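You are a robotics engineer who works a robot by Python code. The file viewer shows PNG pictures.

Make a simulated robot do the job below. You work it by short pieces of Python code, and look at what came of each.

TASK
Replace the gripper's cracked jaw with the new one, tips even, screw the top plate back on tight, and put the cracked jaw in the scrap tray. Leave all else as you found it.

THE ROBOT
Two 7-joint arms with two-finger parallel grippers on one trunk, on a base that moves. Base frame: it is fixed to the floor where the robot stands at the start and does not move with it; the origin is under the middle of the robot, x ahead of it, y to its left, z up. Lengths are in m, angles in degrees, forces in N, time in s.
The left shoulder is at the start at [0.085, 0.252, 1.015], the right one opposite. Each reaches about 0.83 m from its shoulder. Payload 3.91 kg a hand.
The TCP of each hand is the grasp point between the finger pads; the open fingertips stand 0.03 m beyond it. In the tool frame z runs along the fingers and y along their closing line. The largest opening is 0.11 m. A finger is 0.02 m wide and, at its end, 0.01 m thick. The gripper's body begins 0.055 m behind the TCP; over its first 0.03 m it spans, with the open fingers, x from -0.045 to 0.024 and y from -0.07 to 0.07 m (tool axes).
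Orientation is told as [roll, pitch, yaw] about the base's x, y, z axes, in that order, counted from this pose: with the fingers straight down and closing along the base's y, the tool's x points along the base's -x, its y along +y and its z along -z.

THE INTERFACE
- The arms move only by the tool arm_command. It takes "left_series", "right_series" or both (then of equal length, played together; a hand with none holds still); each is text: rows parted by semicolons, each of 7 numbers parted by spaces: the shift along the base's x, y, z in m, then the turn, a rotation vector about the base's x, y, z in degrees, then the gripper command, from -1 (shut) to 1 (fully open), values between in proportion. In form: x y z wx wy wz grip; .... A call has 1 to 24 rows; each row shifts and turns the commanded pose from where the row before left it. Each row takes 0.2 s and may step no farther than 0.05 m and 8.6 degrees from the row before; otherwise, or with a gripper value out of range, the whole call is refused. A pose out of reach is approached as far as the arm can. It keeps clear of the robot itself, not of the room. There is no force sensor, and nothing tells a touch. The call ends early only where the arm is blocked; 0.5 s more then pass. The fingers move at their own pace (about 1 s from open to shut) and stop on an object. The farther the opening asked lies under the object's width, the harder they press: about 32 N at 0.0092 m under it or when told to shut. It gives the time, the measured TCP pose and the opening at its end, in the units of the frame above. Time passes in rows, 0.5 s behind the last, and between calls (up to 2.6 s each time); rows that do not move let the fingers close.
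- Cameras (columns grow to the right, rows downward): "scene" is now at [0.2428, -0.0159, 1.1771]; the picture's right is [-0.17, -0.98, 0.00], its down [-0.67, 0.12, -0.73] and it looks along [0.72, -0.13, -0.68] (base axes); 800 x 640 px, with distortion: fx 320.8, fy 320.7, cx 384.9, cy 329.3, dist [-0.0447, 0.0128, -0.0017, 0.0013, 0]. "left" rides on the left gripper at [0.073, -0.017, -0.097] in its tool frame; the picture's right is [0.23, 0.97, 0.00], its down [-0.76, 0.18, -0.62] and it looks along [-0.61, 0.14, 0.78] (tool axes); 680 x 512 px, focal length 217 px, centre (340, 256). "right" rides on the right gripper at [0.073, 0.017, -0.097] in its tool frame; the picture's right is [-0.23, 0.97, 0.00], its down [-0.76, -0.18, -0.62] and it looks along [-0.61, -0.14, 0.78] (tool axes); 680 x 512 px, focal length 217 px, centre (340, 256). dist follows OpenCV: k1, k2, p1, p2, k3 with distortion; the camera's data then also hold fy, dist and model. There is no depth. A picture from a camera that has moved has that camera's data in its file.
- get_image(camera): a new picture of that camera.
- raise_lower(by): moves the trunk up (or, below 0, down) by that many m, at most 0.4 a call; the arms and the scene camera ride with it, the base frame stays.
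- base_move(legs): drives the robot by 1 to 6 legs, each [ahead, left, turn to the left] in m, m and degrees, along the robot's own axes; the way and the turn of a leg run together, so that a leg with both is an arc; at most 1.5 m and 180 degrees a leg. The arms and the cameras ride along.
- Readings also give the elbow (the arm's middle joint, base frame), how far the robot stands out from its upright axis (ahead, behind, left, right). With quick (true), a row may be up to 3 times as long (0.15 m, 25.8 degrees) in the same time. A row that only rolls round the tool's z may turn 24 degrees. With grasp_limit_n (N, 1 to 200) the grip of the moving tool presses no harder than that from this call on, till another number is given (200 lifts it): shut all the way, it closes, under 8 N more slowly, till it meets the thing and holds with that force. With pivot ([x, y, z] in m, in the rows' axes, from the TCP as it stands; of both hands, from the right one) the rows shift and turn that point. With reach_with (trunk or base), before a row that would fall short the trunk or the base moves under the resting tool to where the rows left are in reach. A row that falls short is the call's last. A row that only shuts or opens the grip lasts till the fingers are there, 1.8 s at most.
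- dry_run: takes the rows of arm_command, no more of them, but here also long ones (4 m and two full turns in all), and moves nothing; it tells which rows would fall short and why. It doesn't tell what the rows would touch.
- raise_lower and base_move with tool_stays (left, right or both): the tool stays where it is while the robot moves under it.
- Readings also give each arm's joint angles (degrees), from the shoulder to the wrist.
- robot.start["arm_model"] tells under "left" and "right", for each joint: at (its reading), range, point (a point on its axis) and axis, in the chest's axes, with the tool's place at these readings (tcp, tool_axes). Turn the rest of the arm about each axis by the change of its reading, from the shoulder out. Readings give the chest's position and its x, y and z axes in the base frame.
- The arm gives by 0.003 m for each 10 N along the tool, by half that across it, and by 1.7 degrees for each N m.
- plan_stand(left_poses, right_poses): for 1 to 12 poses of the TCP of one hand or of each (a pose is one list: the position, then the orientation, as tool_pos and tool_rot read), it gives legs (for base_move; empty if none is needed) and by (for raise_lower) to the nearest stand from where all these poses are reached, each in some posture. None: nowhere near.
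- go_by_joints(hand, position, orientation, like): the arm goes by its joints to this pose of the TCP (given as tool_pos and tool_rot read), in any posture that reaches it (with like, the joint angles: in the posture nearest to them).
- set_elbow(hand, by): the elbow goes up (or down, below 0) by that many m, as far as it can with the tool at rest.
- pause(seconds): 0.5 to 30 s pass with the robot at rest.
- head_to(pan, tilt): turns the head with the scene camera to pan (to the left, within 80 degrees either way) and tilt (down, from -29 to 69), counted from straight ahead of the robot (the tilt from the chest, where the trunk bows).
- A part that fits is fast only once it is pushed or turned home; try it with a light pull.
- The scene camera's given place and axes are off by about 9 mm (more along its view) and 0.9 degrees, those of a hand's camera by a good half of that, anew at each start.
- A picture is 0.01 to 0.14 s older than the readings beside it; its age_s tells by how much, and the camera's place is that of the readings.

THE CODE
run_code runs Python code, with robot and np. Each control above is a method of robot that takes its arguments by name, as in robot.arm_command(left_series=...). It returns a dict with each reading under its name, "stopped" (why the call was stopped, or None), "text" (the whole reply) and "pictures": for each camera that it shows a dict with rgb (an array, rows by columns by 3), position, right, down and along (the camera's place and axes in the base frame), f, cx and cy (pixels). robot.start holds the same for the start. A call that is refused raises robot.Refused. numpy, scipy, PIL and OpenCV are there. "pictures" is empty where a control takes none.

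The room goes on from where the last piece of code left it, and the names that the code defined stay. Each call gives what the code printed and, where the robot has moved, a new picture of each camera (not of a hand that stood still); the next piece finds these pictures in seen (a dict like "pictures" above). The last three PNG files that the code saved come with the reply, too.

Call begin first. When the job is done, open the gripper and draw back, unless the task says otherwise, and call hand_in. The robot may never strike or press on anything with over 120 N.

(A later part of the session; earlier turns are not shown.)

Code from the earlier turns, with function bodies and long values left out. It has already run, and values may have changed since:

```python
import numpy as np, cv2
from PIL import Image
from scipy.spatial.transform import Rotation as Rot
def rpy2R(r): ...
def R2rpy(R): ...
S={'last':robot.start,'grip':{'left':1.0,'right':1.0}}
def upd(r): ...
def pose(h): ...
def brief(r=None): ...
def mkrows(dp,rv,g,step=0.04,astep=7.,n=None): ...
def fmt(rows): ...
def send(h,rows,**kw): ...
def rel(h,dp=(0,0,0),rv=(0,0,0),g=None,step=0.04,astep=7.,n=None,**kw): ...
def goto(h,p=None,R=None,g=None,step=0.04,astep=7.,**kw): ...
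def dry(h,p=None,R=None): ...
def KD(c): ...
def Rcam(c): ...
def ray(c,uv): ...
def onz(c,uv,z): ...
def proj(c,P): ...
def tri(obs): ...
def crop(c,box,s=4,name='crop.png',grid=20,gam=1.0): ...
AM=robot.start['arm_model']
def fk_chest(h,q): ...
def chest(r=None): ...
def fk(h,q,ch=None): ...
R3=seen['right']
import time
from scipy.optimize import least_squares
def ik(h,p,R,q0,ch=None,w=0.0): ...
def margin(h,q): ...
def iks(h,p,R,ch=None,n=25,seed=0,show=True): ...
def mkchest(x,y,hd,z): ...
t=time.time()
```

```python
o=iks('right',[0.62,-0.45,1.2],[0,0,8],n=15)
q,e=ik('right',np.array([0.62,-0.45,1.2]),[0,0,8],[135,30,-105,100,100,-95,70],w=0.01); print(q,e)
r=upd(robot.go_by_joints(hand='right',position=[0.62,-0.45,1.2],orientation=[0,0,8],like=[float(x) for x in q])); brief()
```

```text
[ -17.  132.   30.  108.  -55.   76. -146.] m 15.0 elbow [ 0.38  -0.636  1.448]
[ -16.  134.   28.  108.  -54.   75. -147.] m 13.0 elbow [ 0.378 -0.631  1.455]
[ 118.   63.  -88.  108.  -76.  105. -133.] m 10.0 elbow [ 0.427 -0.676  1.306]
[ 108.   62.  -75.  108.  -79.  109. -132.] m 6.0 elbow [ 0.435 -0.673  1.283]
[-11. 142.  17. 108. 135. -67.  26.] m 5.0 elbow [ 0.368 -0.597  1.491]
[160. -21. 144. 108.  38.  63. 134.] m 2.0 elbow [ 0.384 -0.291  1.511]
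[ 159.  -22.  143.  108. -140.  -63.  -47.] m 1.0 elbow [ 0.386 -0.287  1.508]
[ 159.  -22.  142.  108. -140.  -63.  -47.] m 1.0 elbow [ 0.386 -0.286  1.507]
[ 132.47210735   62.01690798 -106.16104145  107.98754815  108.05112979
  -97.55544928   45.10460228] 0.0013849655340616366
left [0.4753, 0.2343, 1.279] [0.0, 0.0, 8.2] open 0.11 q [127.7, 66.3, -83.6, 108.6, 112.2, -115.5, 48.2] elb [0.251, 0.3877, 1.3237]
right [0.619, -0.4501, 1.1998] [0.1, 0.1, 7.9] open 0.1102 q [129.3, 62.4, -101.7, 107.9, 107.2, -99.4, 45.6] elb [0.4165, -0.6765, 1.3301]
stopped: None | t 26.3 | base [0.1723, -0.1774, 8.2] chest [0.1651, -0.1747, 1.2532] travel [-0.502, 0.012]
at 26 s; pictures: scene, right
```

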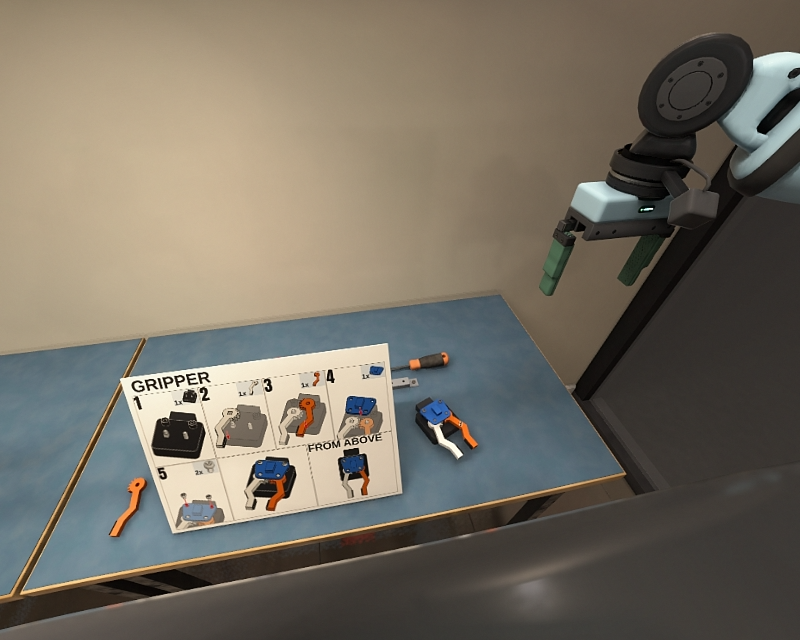

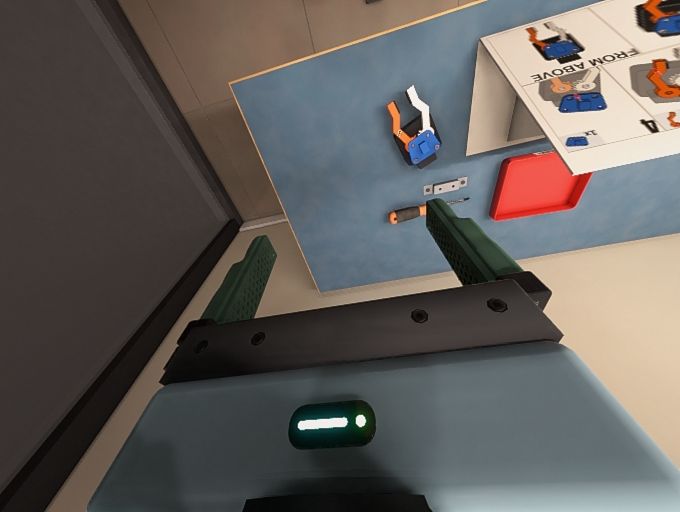

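```python
V={}
def snap(name,cam):
    r=robot.get_image(camera=cam); c=dict(r['pictures'][cam]); 
    if 'left_tool_pos' in r: upd(r)
    c['cam']=cam; c['rd']={k:v for k,v in S['last'].items() if k not in('pictures','text')}
    V[name]=c; return c
r=robot.get_image(camera='right'); print(r.keys())
snap('r0','right')
print(dry('right',[0.72,-0.1,1.13],[0,-10,25]))
r=goto('right',[0.72,-0.1,1.13],[0,-10,25]); brief(); snap('r1','right');
```

```text
dict_keys(['stopped', 'text', 'taken', 'pictures'])
every row is in reach
left [0.4738, 0.2337, 1.2801] [0.0, -0.1, 8.2] open 0.11 q [127.6, 66.2, -83.7, 108.6, 112.1, -115.4, 48.1] elb [0.2449, 0.3896, 1.3284]
right [0.7205, -0.0999, 1.1307] [0.0, -10.0, 24.9] open 0.1102 q [113.5, 6.9, -100.0, 67.2, 98.8, -80.4, 42.7] elb [0.5427, -0.3834, 1.3228]
stopped: None | t 29.0 | base [0.1723, -0.1774, 8.2] chest [0.1627, -0.1747, 1.2533] travel [-0.502, 0.012]
at 29 s; pictures: scene, right
```

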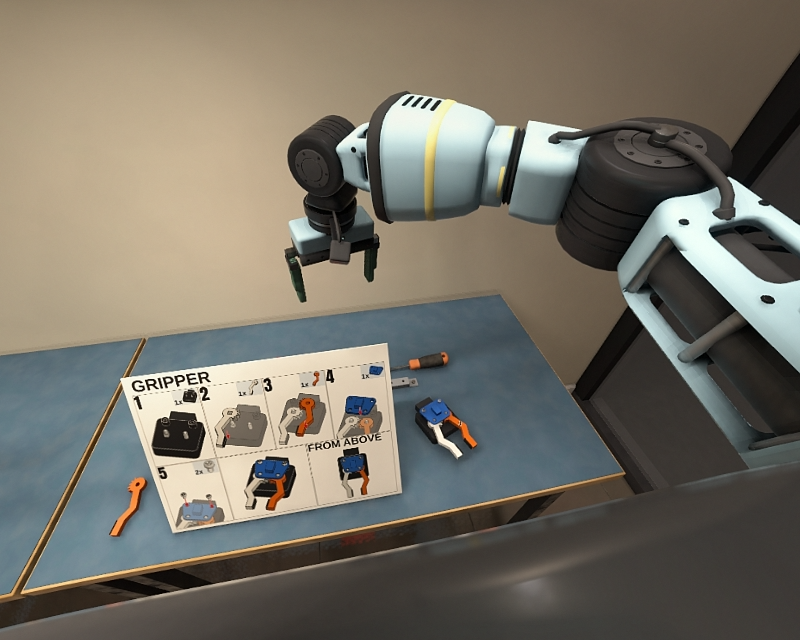

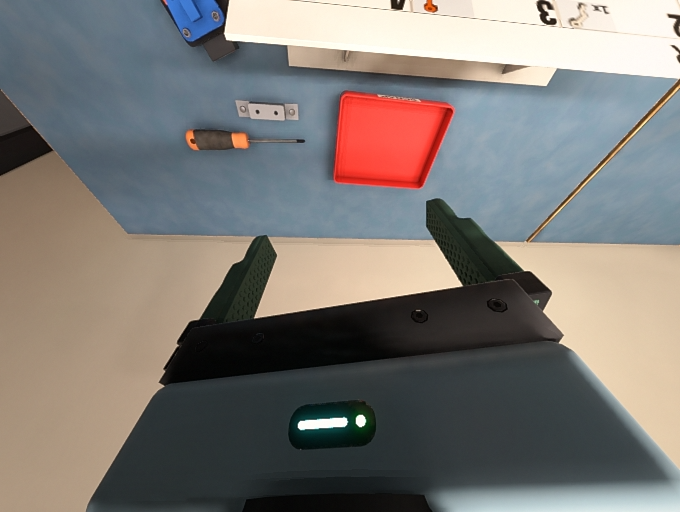

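```python
c=V['r1']
a=crop(c,(360,80,440,115),12,'a.png',grid=0); Image.fromarray(a[::-1,::-1]).save('a.png')
crop(c,(170,85,320,165),8,'b.png')
r=goto('right',[0.70,-0.36,1.13],[0,0,8]);snap('r2','right')
print(dry('right',[0.68,-0.36,0.95],[0,0,8]))
```

```text
every row is in reach
at 31 s; pictures: scene, right, a.png, b.png
```

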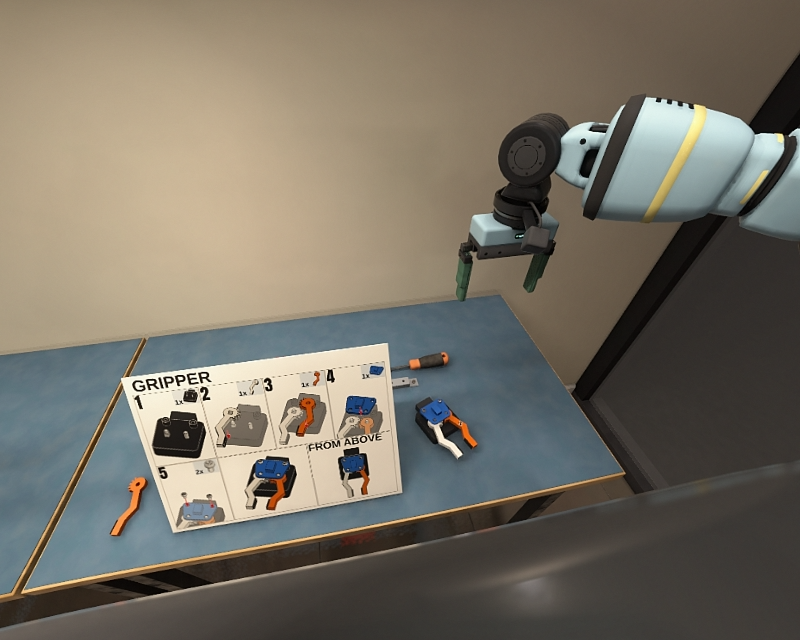

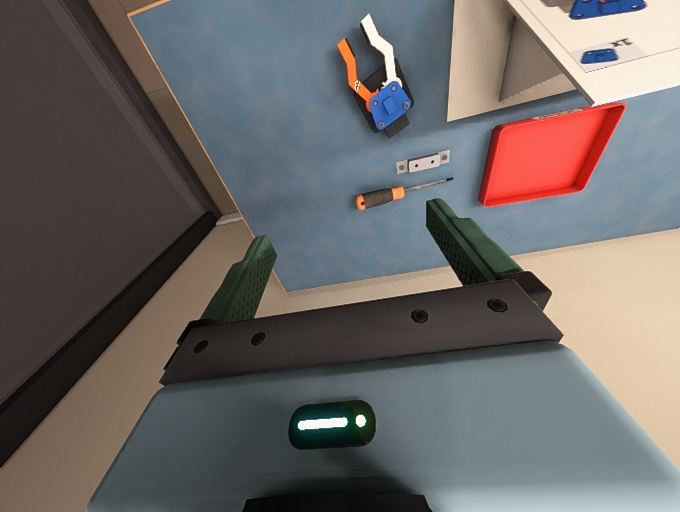

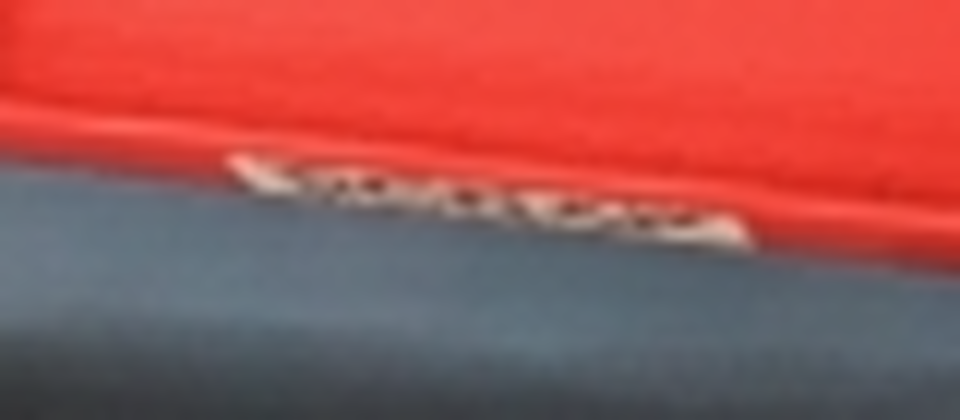

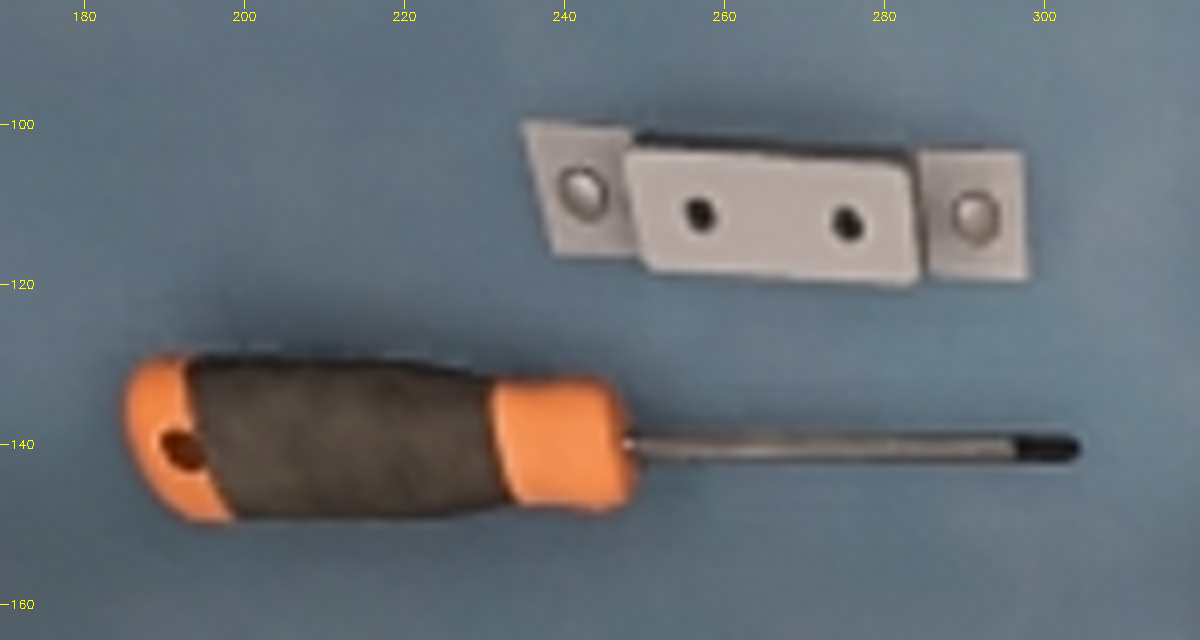

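```python
r=goto('right',[0.62,-0.45,1.2],[0,0,8])
r=upd(robot.raise_lower(by=-0.15)); brief(); print(S['last']['chest axes'],S['last']['stands out'])
print(dry('left',[0.50,0.33,1.0],[0,0,8]))
print(dry('left',[0.50,0.33,0.79],[0,0,0]))
r=upd(robot.head_to(pan=25,tilt=50))
```

```text
left [0.4745, 0.2352, 1.1307] [0.0, -0.1, 8.2] open 0.11 q [162.5, 72.1, -93.4, 117.8, 120.3, -115.2, 52.4] elb [0.2628, 0.4041, 1.1762]
right [0.621, -0.447, 1.0513] [0.1, 0.1, 7.8] open 0.1102 q [120.6, 66.5, -61.1, 118.9, 105.2, -115.1, 56.1] elb [0.4746, -0.6828, 1.1042]
stopped: None | t 35.1 | base [0.1723, -0.1774, 8.2] chest [0.2256, -0.164, 1.0996] travel [-0.352, 0.162]
[[0.8529, 0.1211, -0.5078], [-0.1406, 0.9901, 0.0], [0.5028, 0.0713, 0.8615]] [0.46, 0.305, 0.628, 0.622]
every row is in reach
every row is in reach
at 37 s; pictures: scene, right, left
```

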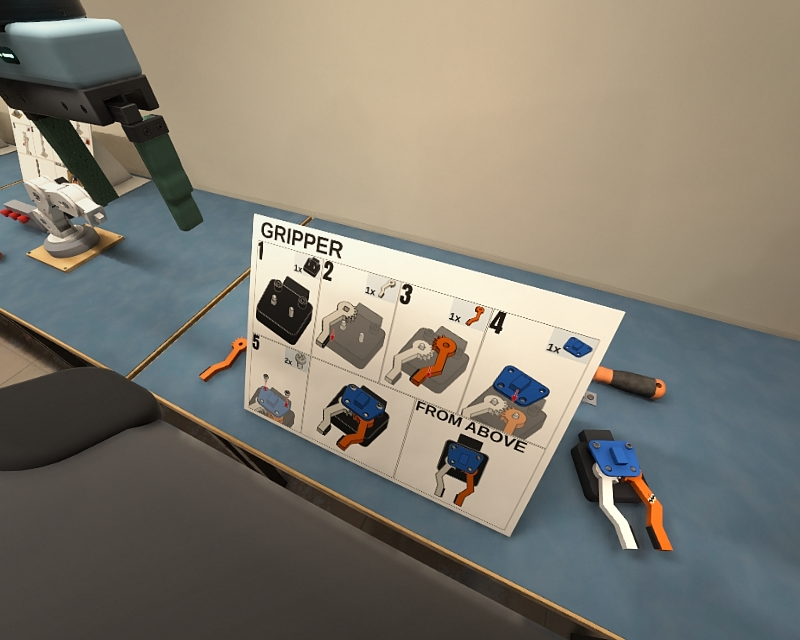

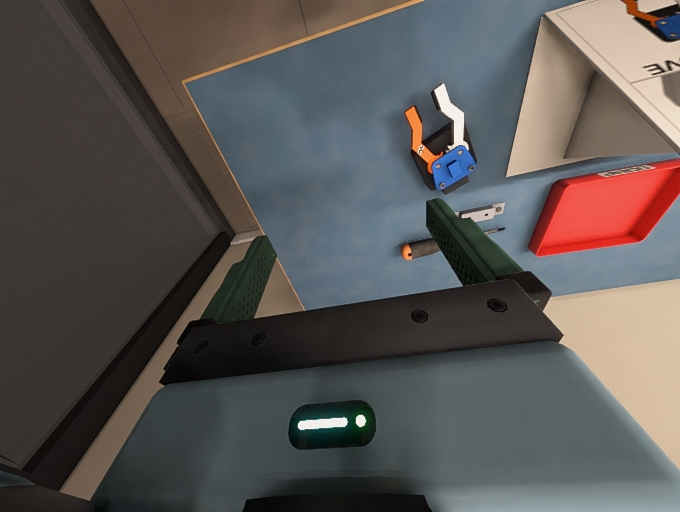

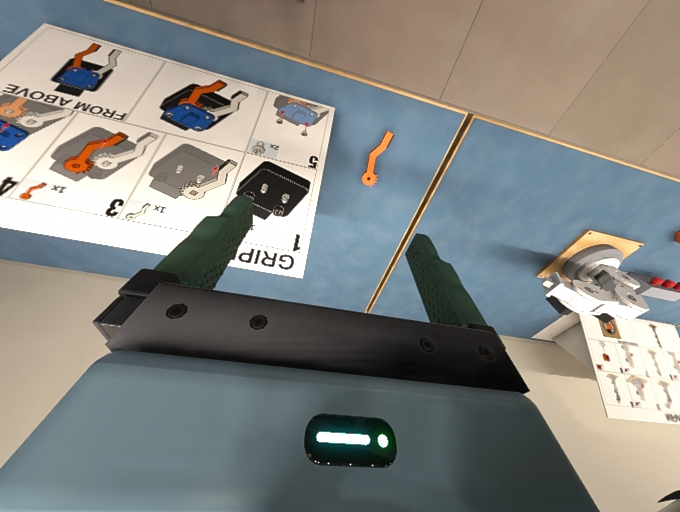

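```python
a=crop(seen['right'],(585,155,665,190),12,'a.png',grid=0); Image.fromarray(a[::-1,::-1]).save('a.png')
BL,BR,TL,TR=map(np.array,([0.44,0.210,0.768],[0.496,-0.204,0.768],[0.581,0.227,1.039],[0.641,-0.188,1.039]))
uu,vv=np.meshgrid(np.linspace(0,1,45),np.linspace(0,1,32))
BP=((1-vv)[...,None]*((1-uu)[...,None]*BL+uu[...,None]*BR)+vv[...,None]*((1-uu)[...,None]*TL+uu[...,None]*TR)).reshape(-1,3)
def segd(P,a,b):
    t=np.clip((P-a)@(b-a)/((b-a)@(b-a)),0,1); return np.linalg.norm(P-a-t[:,None]*(b-a),axis=1).min()
def clear(h,q=None,ch=None):
    q=S['last'][h+'_joint angles'] if q is None else q
    p,R,pts=fk(h,q,ch); sh,el,wr=pts[1],pts[3],pts[5]
    X=(BP-p)@R
    def box(lo,hi): return np.linalg.norm(np.maximum(np.maximum(np.array(lo)-X,X-np.array(hi)),0),axis=1).min()
    cam=p+R@np.array([0.075,0.017*(1 if h=='right' else -1),-0.10])
    return dict(up=round(segd(BP,sh,el)-0.065,3),fore=round(segd(BP,el,wr)-0.07,3),wr=round(segd(BP,wr,p-R[:,2]*0.11)-0.05,3),
      body=round(box([-0.045,-0.072,-0.12],[0.03,0.072,-0.055]),3),fing=round(box([-0.01,-0.07,-0.055],[0.01,0.07,0.03]),3),cam=round(np.linalg.norm(BP-cam,axis=1).min()-0.03,3))
def st(h): 
    r=S['last']; print(h,r[h+'_tool_pos'],r[h+'_tool_rot'],r[h+'_opening'],'q',r[h+'_joint angles'],'elb',r[h+'_elbow'],{k:float(v) for k,v in clear(h).items()})
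snap('l0','left')
goto('left',[0.48,0.345,1.1],[0,0,0]); st('left'); snap('l1','left')
goto('left',[0.48,0.345,0.97],[0,0,0]); st('left'); snap('l2','left')
goto('left',[0.49,0.345,0.87],[0,0,0]); st('left'); snap('l3','left');
```

```text
left [0.4771, 0.2829, 1.1164] [-0.3, -0.3, 4.7] 0.11 q [169.6, 76.8, -103.6, 114.0, 115.4, -115.6, 38.5] elb [0.2367, 0.4109, 1.1611] {'up': 0.291, 'fore': 0.221, 'wr': 0.171, 'body': 0.143, 'fing': 0.101, 'cam': 0.223}
left [0.4818, 0.3467, 0.9694] [-0.1, 0.0, 0.2] 0.11 q [152.4, 89.9, -108.2, 117.4, 96.4, -101.9, 20.1] elb [0.1908, 0.4191, 1.0899] {'up': 0.294, 'fore': 0.126, 'wr': 0.11, 'body': 0.064, 'fing': 0.065, 'cam': 0.168}
left [0.4886, 0.342, 0.8719] [0.1, -0.1, -0.5] 0.11 q [140.3, 89.6, -114.1, 118.1, 87.9, -86.0, 20.1] elb [0.1924, 0.4207, 1.0848] {'up': 0.292, 'fore': 0.078, 'wr': 0.082, 'body': 0.049, 'fing': 0.055, 'cam': 0.127}
at 40 s; pictures: scene, left, a.png
```

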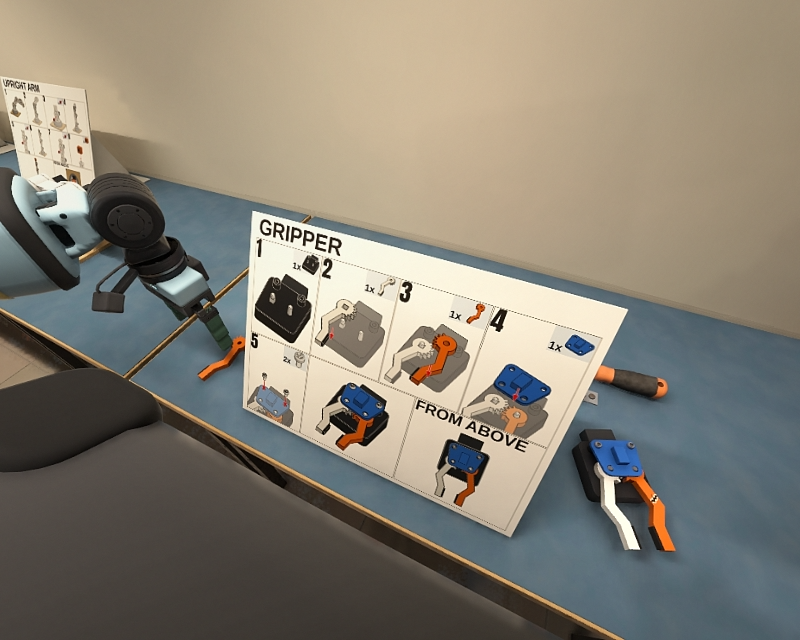

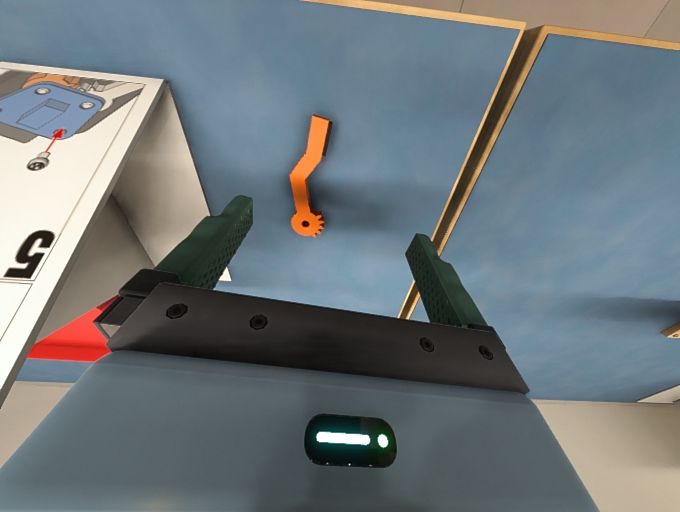

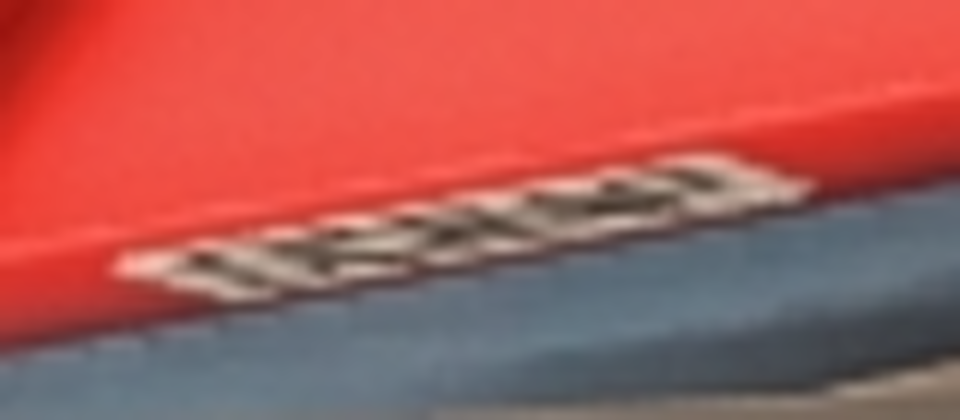

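```python
CMD={}
def asR(R):
    R=np.array(R,float); return rpy2R(R) if R.shape==(3,) else R
def predict(h,p,R,n=6):
    p0,Rc=pose(h); q=np.array(S['last'][h+'_joint angles'],float); rv=Rot.from_matrix(asR(R)@Rc.T).as_rotvec(); m=1;worst=0
    for t in np.linspace(0,1,n+1)[1:]:
        q,e=ik(h,p0+(np.array(p)-p0)*t,Rot.from_rotvec(rv*t).as_matrix()@Rc,q,w=0.02)
        m=min(m,min(clear(h,q).values())); worst=max(worst,e)
    return m,worst,q
def safe(h,p,R,mn=0.02,**kw):
    m,e,q=predict(h,p,R); d=dry(h,p,R)
    if m<mn or not d.startswith('every'):
        print('SKIP',p,R,m,round(e,1),d[:230]); return False
    goto(h,p,R,**kw); return True
ps=[([0.48,0.34,0.90],[0,0,-45]),([0.48,0.345,0.90],[0,0,40]),([0.48,0.33,0.90],[-25,0,10]),([0.50,0.31,0.90],[-25,-25,-10]),
([0.47,0.22,0.98],[-20,-20,-30]),([0.48,0.12,1.0],[0,-20,0]),([0.49,0.05,1.0],[0,-5,-50]),([0.49,0.05,1.02],[10,-10,35]),([0.48,0.14,1.03],[-20,0,-80]),([0.48,0.2,1.03],[0,0,-30])]
for i,(p,R) in enumerate(ps):
    if safe('left',p,R): st('left'); snap('l%d'%(i+4),'left')
def sheet(names,fn='a.png',cols=3,s=0.6):
    ims=[cv2.putText(cv2.resize(V[n]['rgb'],None,fx=s,fy=s,interpolation=cv2.INTER_AREA),n,(5,20),0,0.6,(255,255,0),2) for n in names if n in V]
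    while len(ims)%cols: ims.append(np.zeros_like(ims[0]))
    Image.fromarray(np.vstack([np.hstack(ims[i:i+cols]) for i in range(0,len(ims),cols)])).save(fn)
sheet(['l%d'%i for i in range(2,14)])
```

```text
left [0.4796, 0.34, 0.8981] [0.3, 0.1, -44.7] 0.11 q [139.3, 91.5, -107.6, 120.3, 89.7, -91.0, -24.0] elb [0.1821, 0.4203, 1.0814] {'up': 0.295, 'fore': 0.089, 'wr': 0.089, 'body': 0.075, 'fing': 0.084, 'cam': 0.175}
left [0.4799, 0.3464, 0.8992] [-0.3, -0.2, 39.7] 0.11 q [132.6, 92.0, -100.7, 119.4, 90.1, -90.8, 59.2] elb [0.1801, 0.4192, 1.0875] {'up': 0.296, 'fore': 0.096, 'wr': 0.096, 'body': 0.06, 'fing': 0.067, 'cam': 0.1}
left [0.4785, 0.3307, 0.9] [-25.2, 0.2, 10.2] 0.11 q [130.3, 95.8, -101.1, 110.7, 112.8, -81.9, 15.2] elb [0.1561, 0.4174, 1.0784] {'up': 0.301, 'fore': 0.149, 'wr': 0.124, 'body': 0.077, 'fing': 0.04, 'cam': 0.157}
left [0.5011, 0.3097, 0.8996] [-24.4, -25.0, -10.0] 0.11 q [130.9, 99.8, -103.2, 115.6, 115.0, -66.2, -14.2] elb [0.1338, 0.4107, 1.0689] {'up': 0.299, 'fore': 0.149, 'wr': 0.111, 'body': 0.066, 'fing': 0.021, 'cam': 0.155}
left [0.4696, 0.2203, 0.9814] [-19.9, -20.0, -29.9] 0.11 q [135.0, 93.8, -91.7, 128.6, 118.3, -81.9, -5.7] elb [0.1657, 0.4186, 1.0895] {'up': 0.303, 'fore': 0.121, 'wr': 0.086, 'body': 0.056, 'fing': 0.027, 'cam': 0.159}
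SKIP [0.48, 0.12, 1.0] [0, -20, 0] 0.02 17.8 left hand would fall short: row 1 (row 1: joint 4 at its end (1 is at the shoulder); short by 0.04 m and 16.0 degrees; the last pose is in reach with the trunk moved by -0.1 m; with reach_with the robot looks for a place from whic
SKIP [0.49, 0.05, 1.0] [0, -5, -50] 0.006 0.0 every row is in reach
left [0.4925, 0.0498, 1.0194] [9.9, -9.9, 34.8] 0.11 q [148.6, 39.3, -94.8, 133.3, 111.0, -98.3, 119.4] elb [0.4252, 0.3055, 1.2165] {'up': 0.187, 'fore': 0.14, 'wr': 0.101, 'body': 0.055, 'fing': 0.036, 'cam': 0.159}
left [0.4783, 0.139, 1.0308] [-20.5, -0.3, -79.9] 0.11 q [131.7, 59.7, -79.9, 122.1, 125.6, -110.4, -17.4] elb [0.3556, 0.385, 1.1287] {'up': 0.218, 'fore': 0.104, 'wr': 0.073, 'body': 0.033, 'fing': 0.025, 'cam': 0.105}
left [0.4796, 0.2029, 1.0285] [0.2, 0.1, -29.9] 0.11 q [134.6, 74.4, -79.3, 130.8, 109.3, -105.8, 21.5] elb [0.2746, 0.4118, 1.1276] {'up': 0.271, 'fore': 0.138, 'wr': 0.094, 'body': 0.055, 'fing': 0.046, 'cam': 0.167}
at 58 s; pictures: scene, left, a.png
```

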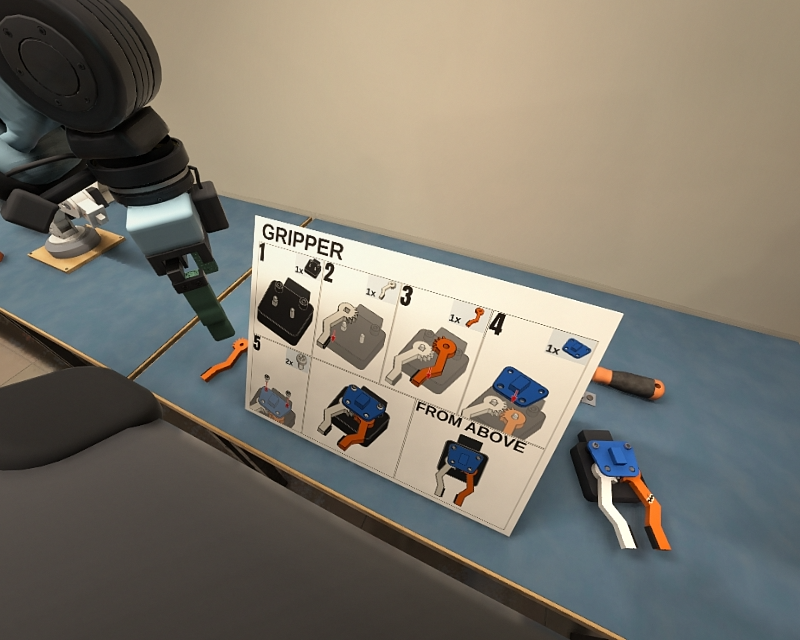

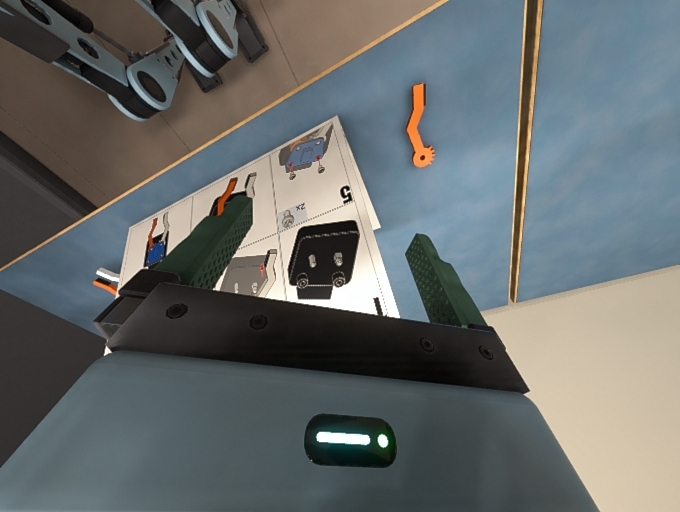

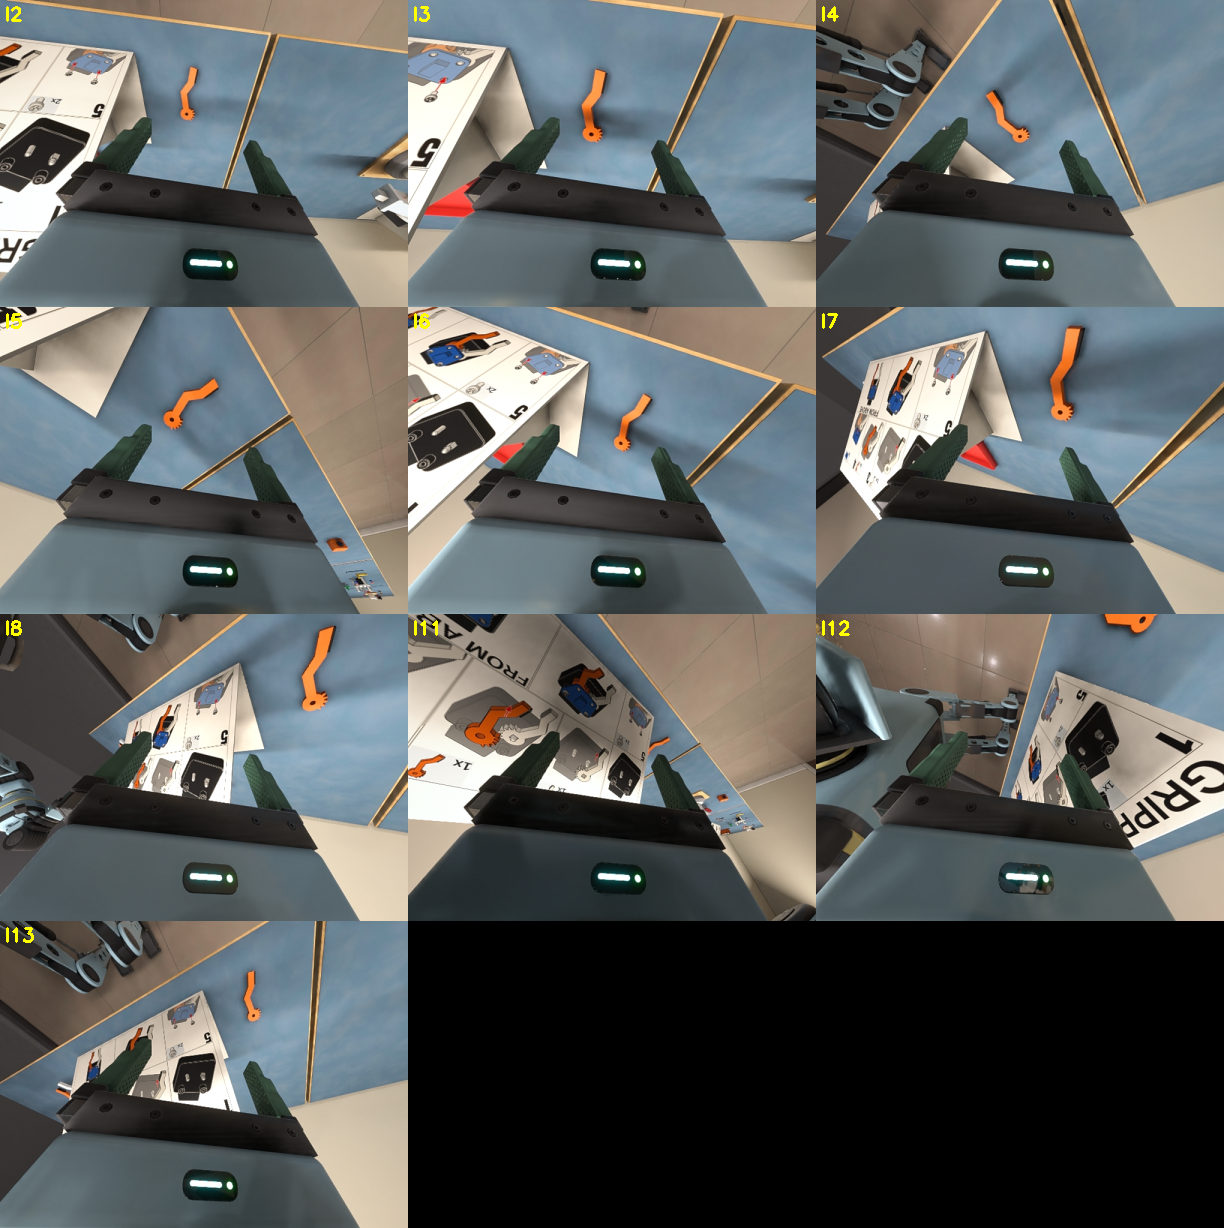

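```python
CAL={'left':np.zeros(6),'right':np.zeros(6),'scene':np.zeros(6)}
def cal(c,x=None):
    x=CAL[c['cam']] if x is None else x
    Rc=Rcam(c); U,_,Vt=np.linalg.svd(Rc); Rc=U@Vt
    R=Rc@Rot.from_rotvec(x[3:6]).as_matrix(); d=dict(c)
    d['position']=np.array(c['position'])+Rc@x[:3]; d['right'],d['down'],d['along']=R.T
    return d
def C(n): return cal(V[n])
# gripper masks
def gmask(cam):
    m=np.full((512,680),255,np.uint8)
    if cam=='left':
        poly=[(0,460),(88,350),(85,315),(130,263),(150,260),(200,215),(235,188),(260,190),(260,228),(222,282),(415,312),(398,252),(410,226),(432,228),(462,262),(490,318),(505,330),(535,392),(610,511),(0,511)]
    else:
        poly=[(80,511),(152,380),(160,355),(185,315),(200,305),(225,268),(255,228),(272,230),(284,252),(268,308),(452,282),(420,232),(420,195),(445,190),(480,214),(525,262),(556,282),(570,340),(679,460),(679,511)]
    cv2.fillPoly(m,[np.array(poly,np.int32)],0); return m
def ortho(c,O,U,W,nu,nw,res,mask=True):
    a,b=np.meshgrid(np.arange(nu)*res,np.arange(nw)*res)
    P=np.array(O)+a[...,None]*np.array(U)+b[...,None]*np.array(W)
    X=(P-c['position'])@Rcam(c)
    if 'dist' in c: uv=proj(c,P.reshape(-1,3)).reshape(nw,nu,2).astype(np.float32)
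    else: uv=(X[...,:2]/X[...,2:]*c['f']+[c['cx'],c['cy']]).astype(np.float32)
    uv[X[...,2]<0.01]=-100
    im=cv2.remap(c['rgb'],uv[...,0],uv[...,1],cv2.INTER_CUBIC)
    m=gmask(c['cam']) if (c['cam']!='scene' and mask) else np.full(c['rgb'].shape[:2],255,np.uint8)
    mk=cv2.remap(m,uv[...,0],uv[...,1],cv2.INTER_NEAREST)
    gx=np.gradient(uv,axis=1);gy=np.gradient(uv,axis=0)
    J=np.stack([gx,gy],-1); sm=np.linalg.svd(J,compute_uv=False)[...,1]
    return im,mk,uv,sm
def tracks(names,ref,O,U,W,nu,nw,res,half=16,srch=14,nf=120,thr=0.85,minres=0.25,roi=None):
    Os={n:ortho(C(n),O,U,W,nu,nw,res) for n in set(names)|{ref}}
    g={n:cv2.GaussianBlur(Os[n][0].astype(np.float32),(0,0),1.0) for n in Os}
    mk=cv2.erode(Os[ref][1],np.ones((2*half+1,)*2,np.uint8))
    if roi is not None: mk=mk&roi
    f=cv2.goodFeaturesToTrack(g[ref].mean(2),nf,0.03,half*0.8,mask=mk,blockSize=9)[:,0].astype(int)
    out=[]
    for x,y in f:
        h=half+srch
        if x<h or y<h or x>=nu-h or y>=nw-h: continue
        T=g[ref][y-half:y+half+1,x-half:x+half+1]; ob=[]
        for n in names:
            if Os[n][3][y,x]<minres: continue
            r=cv2.matchTemplate(g[n][y-h:y+h+1,x-h:x+h+1],T,cv2.TM_CCOEFF_NORMED)
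            j,i=np.unravel_index(r.argmax(),r.shape)
            if r.max()<thr or min(i,j)==0 or max(i,j)==2*srch: continue
            X,Y=x+i-srch,y+j-srch
            if Os[n][1][Y-half:Y+half+1,X-half:X+half+1].min()==0: continue
            dx=(r[j,i-1]-r[j,i+1])/(2*(r[j,i-1]-2*r[j,i]+r[j,i+1])); dy=(r[j-1,i]-r[j+1,i])/(2*(r[j-1,i]-2*r[j,i]+r[j+1,i]))
            P=np.array(O)+(X+dx)*res*np.array(U)+(Y+dy)*res*np.array(W)
            ob.append((n,proj(C(n),P)[0]))
        if len(ob)>=3: out.append((np.array(O)+x*res*np.array(U)+y*res*np.array(W),ob))
    return out,Os
Ub=(BR-BL)/np.linalg.norm(BR-BL); Wb=BL-TL; Wb-=Ub*(Wb@Ub); Wb/=np.linalg.norm(Wb)
Ob=TL-Ub*0.03-Wb*0.03
snap('s4','scene')
ln=['l%d'%i for i in (0,1,2,3,4,5,6,7,8,11,12,13)]
tb,Os=tracks(ln+['s4'],'s4',Ob,Ub,Wb,480,370,0.001,half=14,srch=16)
print(len(tb),{n:sum(any(o[0]==n for o in t[1]) for t in tb) for n in ln})
Image.fromarray(np.vstack([np.hstack([Os[n][0] for n in row]) for row in (['s4','l0','l2'],['l6','l8','l11'])])).save('a.png')
```

```text
78 {'l0': 75, 'l1': 67, 'l2': 21, 'l3': 3, 'l4': 0, 'l5': 0, 'l6': 30, 'l7': 40, 'l8': 28, 'l11': 47, 'l12': 11, 'l13': 28}
at 58 s; pictures: a.png
```

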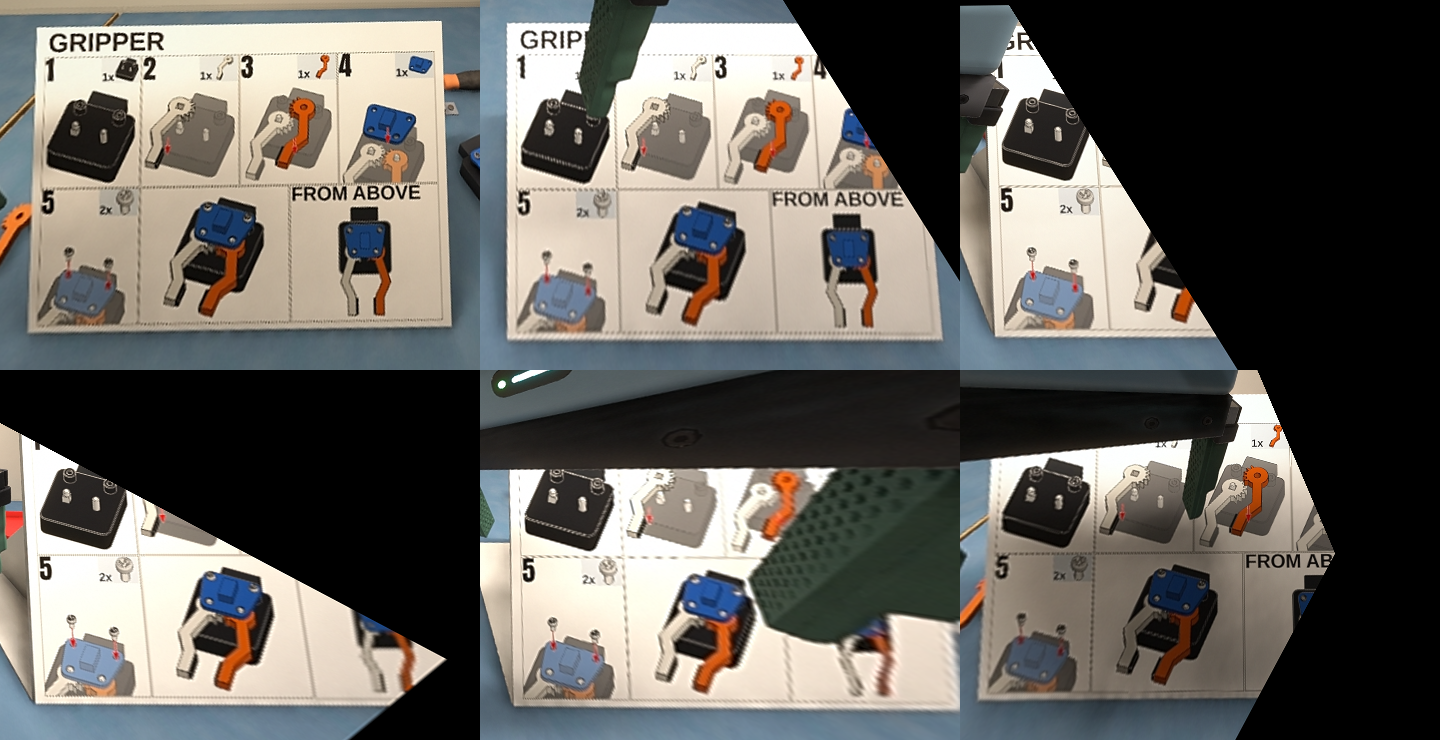

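```python
from scipy.sparse import lil_matrix
def fproj(c,P):
    if 'dist' in c: return proj(c,P)
    X=(np.atleast_2d(P)-c['position'])@Rcam(c); return X[:,:2]/X[:,2:]*c['f']+[c['cx'],c['cy']]
def BA(trs,free=('left','scene'),sp=0.0005,sr=0.0015,spx=0.35,verbose=True):
    names=sorted({o[0] for t in trs for o in t[1]}); ni={n:i for i,n in enumerate(names)}
    byv={n:([],[]) for n in names}
    for k,t in enumerate(trs):
        for n,uv in t[1]: byv[n][0].append(k); byv[n][1].append(uv)
    byv={n:(np.array(a),np.array(b)) for n,(a,b) in byv.items()}
    nf=6*len(free); nv=6*len(names)
    x0=np.r_[np.concatenate([CAL[f] for f in free]) if free else [],np.zeros(nv),np.concatenate([t[0] for t in trs])]
    def f(x):
        P=x[nf+nv:].reshape(-1,3); res=[]
        for n in names:
            cam=V[n]['cam']; xc=x[6*free.index(cam):6*free.index(cam)+6] if cam in free else CAL[cam]
            c=cal(V[n],xc+x[nf+6*ni[n]:nf+6*ni[n]+6])
            res.append(((fproj(c,P[byv[n][0]])-byv[n][1])/spx).ravel())
        res.append((x[nf:nf+nv].reshape(-1,6)/([sp]*3+[sr]*3)).ravel())
        res.append((x[:nf].reshape(-1,6)/([0.006]*3+[0.012]*3)).ravel())
        return np.concatenate(res)
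    nr=len(f(x0)); J=lil_matrix((nr,len(x0)),dtype=int); r=0
    for n in names:
        for k in byv[n][0]:
            J[r:r+2,:nf]=1; J[r:r+2,nf+6*ni[n]:nf+6*ni[n]+6]=1; J[r:r+2,nf+nv+3*k:nf+nv+3*k+3]=1; r+=2
    nobs=r
    for i in range(nv): J[r+i,nf+i]=1
    for i in range(nf): J[r+nv+i,i]=1
    from scipy.optimize._numdiff import approx_derivative,group_columns
    Js=J.tocsr(); grp=group_columns(Js); x=x0.copy()
    for it in range(8):
        rr=f(x); Jm=approx_derivative(f,x,method='2-point',abs_step=1e-6,sparsity=(Js,grp)).toarray()
        w=np.ones(nr); e=np.linalg.norm(rr[:nobs].reshape(-1,2),axis=1)
        if it>0: w[:nobs]=np.repeat(1/np.sqrt(1+(e/2.)**2),2)
        H=(Jm*w[:,None]).T@(Jm*w[:,None]); H+=np.eye(len(x))*1e2
        x=x-np.linalg.solve(H,(Jm*w[:,None]).T@(rr*w))
    rr=f(x); e=np.linalg.norm(rr[:nobs].reshape(-1,2),axis=1)*spx; sd=np.sqrt(np.diag(np.linalg.inv(H)))
    if verbose:
        print('median px',np.median(e).round(3),'90%',np.percentile(e,90).round(2))
        for i,fr in enumerate(free): print(fr,(x[6*i:6*i+3]*1000).round(2),np.degrees(x[6*i+3:6*i+6]).round(2),'sd',(sd[6*i:6*i+3]*1000).round(2),np.degrees(sd[6*i+3:6*i+6]).round(2))
        dv=x[nf:nf+nv].reshape(-1,6); print('view rms mm',(np.sqrt((dv[:,:3]**2).mean(0))*1000).round(2),'deg',np.degrees(np.sqrt((dv[:,3:]**2).mean(0))).round(2))
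    return {fr:x[6*i:6*i+6] for i,fr in enumerate(free)},{n:x[nf+6*ni[n]:nf+6*ni[n]+6] for n in names},x[nf+nv:].reshape(-1,3)
Oj=np.array([0.38,0.39,0.775]);Uj=[1,0,0];Wj=[0,-1,0]
roi=np.zeros((280,400),np.uint8); roi[60:220,50:350]=255
tj,Os=tracks(ln,'l3',Oj,Uj,Wj,400,280,0.0005,half=20,srch=20,nf=10,minres=0.15,roi=roi); print(len(tj),[len(t[1]) for t in tj])
cs,dv,Pp=BA(tb+tj); CAL.update(cs); print(Pp[len(tb):].round(4))
Pb=Pp[:len(tb)]; cen=np.median(Pb,0); d=np.abs((Pb-cen)@np.cross(Ub,Wb)); Pb=Pb[d<0.01]; cen=Pb.mean(0); nb=np.linalg.svd(Pb-cen)[2][2]; print(cen,nb,((Pb-cen)@nb).std())
Image.fromarray(np.vstack([np.hstack([ortho(C(n),Oj,Uj,Wj,400,280,0.0005)[0] for n in row]) for row in (['l3','l4','l5'],['l6','l7','l8'])])).save('a.png')
```

```text
10 [9, 10, 10, 10, 10, 10, 10, 10, 10, 10]
median px 0.1 90% 0.22
left [ 3.62 -4.44 -3.53] [-0.62  0.17 -0.39] sd [0.42 0.61 0.58] [0.06 0.09 0.08]
scene [-3.25  3.75 -4.63] [ 0.76 -0.48  0.4 ] sd [1.16 1.14 1.09] [0.15 0.15 0.12]
view rms mm [0.25 0.37 0.38] deg [0.05 0.05 0.05]
[[0.4351 0.3219 0.787 ]
 [0.5197 0.333  0.7875]
 [0.5231 0.3169 0.7884]
 [0.5107 0.3305 0.7875]
 [0.4356 0.3125 0.7877]
 [0.5077 0.322  0.7879]
 [0.5303 0.3302 0.7881]
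 [0.457  0.3245 0.7876]
 [0.5121 0.3082 0.7881]
 [0.479  0.2996 0.788 ]]
[0.56105398 0.0389998  0.95539155] [ 0.8579733   0.12184336 -0.49903507] 0.0001621575470084399
at 58 s; pictures: a.png
```

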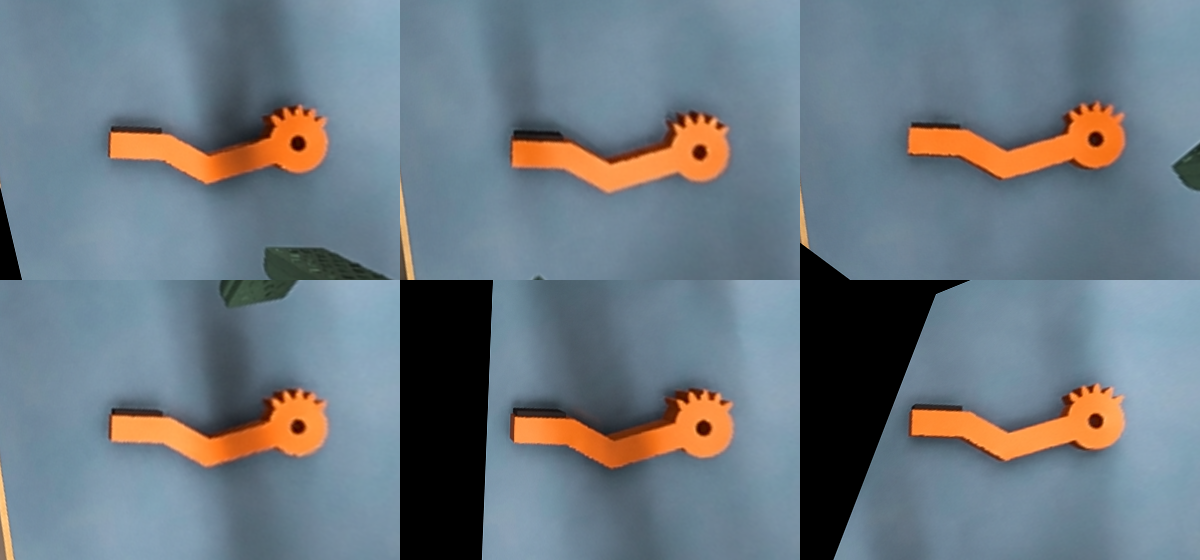

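```python
Oj=np.array([0.42,0.36,0.788])
tj,Os=tracks(ln,'l3',np.array([0.38,0.39,0.788]),Uj,Wj,400,280,0.0005,half=20,srch=20,nf=12,minres=0.15,roi=roi)
cs,dv,Pp=BA(tb+tj); CAL.update(cs); print(Pp[len(tb):].round(4))
def orth(c,x0,y1,z,w,h,res=0.0002,grid=0.01):
    im=ortho(c,[x0,y1,z],[1,0,0],[0,-1,0],int(w/res),int(h/res),res)[0].copy()
    if grid:
        for x in np.arange(np.ceil(x0/grid-1e-6)*grid,x0+w,grid):
            X=int(round((x-x0)/res)); cv2.line(im,(X,0),(X,6),(255,255,0),1); cv2.putText(im,'%d'%round(x*1000),(X-12,18),0,0.35,(255,255,0),1)
        for y in np.arange(np.floor(y1/grid+1e-6)*grid,y1-h,-grid):
            Y=int(round((y1-y)/res)); cv2.line(im,(0,Y),(6,Y),(255,255,0),1); cv2.putText(im,'%d'%round(y*1000),(8,Y+4),0,0.35,(255,255,0),1)
    return im
def save(im,fn='a.png'): Image.fromarray(im).save(fn)
def mosaic(ims,cols=2):
    ims=list(ims)
    while len(ims)%cols: ims.append(np.zeros_like(ims[0]))
    return np.vstack([np.hstack(ims[i:i+cols]) for i in range(0,len(ims),cols)])
save(mosaic([orth(C(n),0.42,0.355,0.788,0.13,0.07) for n in ['l3','l4','l5','l8']]))
def vpose(n,h=None):
    rd=V[n]['rd']; h=h or V[n]['cam']; return np.array(rd[h+'_tool_pos']),rpy2R(rd[h+'_tool_rot'])
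def mark(c,Ps,box,s=4,fn='b.png',gam=1.0):
    a=crop(c,box,s,fn,gam=gam)
    for uv in fproj(c,np.array(Ps)):
        X,Y=((uv-box[:2]+.5)*s).round().astype(int); cv2.drawMarker(a,(int(X),int(Y)),(255,0,255),cv2.MARKER_CROSS,9,1)
    save(a,fn); return a
p,R=vpose('l3')
mark(C('l3'),[p+R@np.array([x,y,z]) for x in(-.01,.01) for y in (-.055,.055) for z in (0.03,0.0)],(170,170,490,330),4,gam=0.6)
for nm,ob in dict(BL=[('l3',(164,79)),('l13',(338,115)),('l0',(335,107))],foot=[('l3',(231,281)),('l13',(381,228))],tabFL=[('l3',(524,23)),('l0',(469,113))]).items():
    print(nm,tri([(C(n),uv) for n,uv in ob]))
```

```text
median px 0.099 90% 0.25
left [ 3.63 -4.37 -3.45] [-0.59  0.17 -0.39] sd [0.4  0.6  0.57] [0.06 0.08 0.08]
scene [-3.17  3.69 -4.66] [ 0.75 -0.48  0.4 ] sd [1.14 1.14 1.08] [0.15 0.15 0.12]
view rms mm [0.25 0.38 0.39] deg [0.05 0.05 0.05]
[[0.4344 0.3221 0.7875]
 [0.5195 0.3337 0.7874]
 [0.523  0.317  0.7883]
 [0.5105 0.3306 0.7873]
 [0.4354 0.313  0.7879]
 [0.5078 0.3221 0.7877]
 [0.5307 0.3301 0.788 ]
 [0.4569 0.3247 0.7875]
 [0.5121 0.3078 0.7874]
 [0.4801 0.312  0.7875]
 [0.4786 0.2994 0.7878]
 [0.4588 0.3101 0.7884]]
BL (array([0.43612641, 0.21443503, 0.78348484]), [array([0., 0.]), array([-1. , -1.3]), array([0.1, 1.4])])
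foot (array([0.63131076, 0.24022098, 0.77785643]), [array([0.5, 0.8]), array([-0.5, -0.4])])
tabFL (array([0.35582676, 0.43637349, 0.76620825]), [array([1.9, 1. ]), array([-0.6, -0.5])])
at 58 s; pictures: a.png, b.png
```

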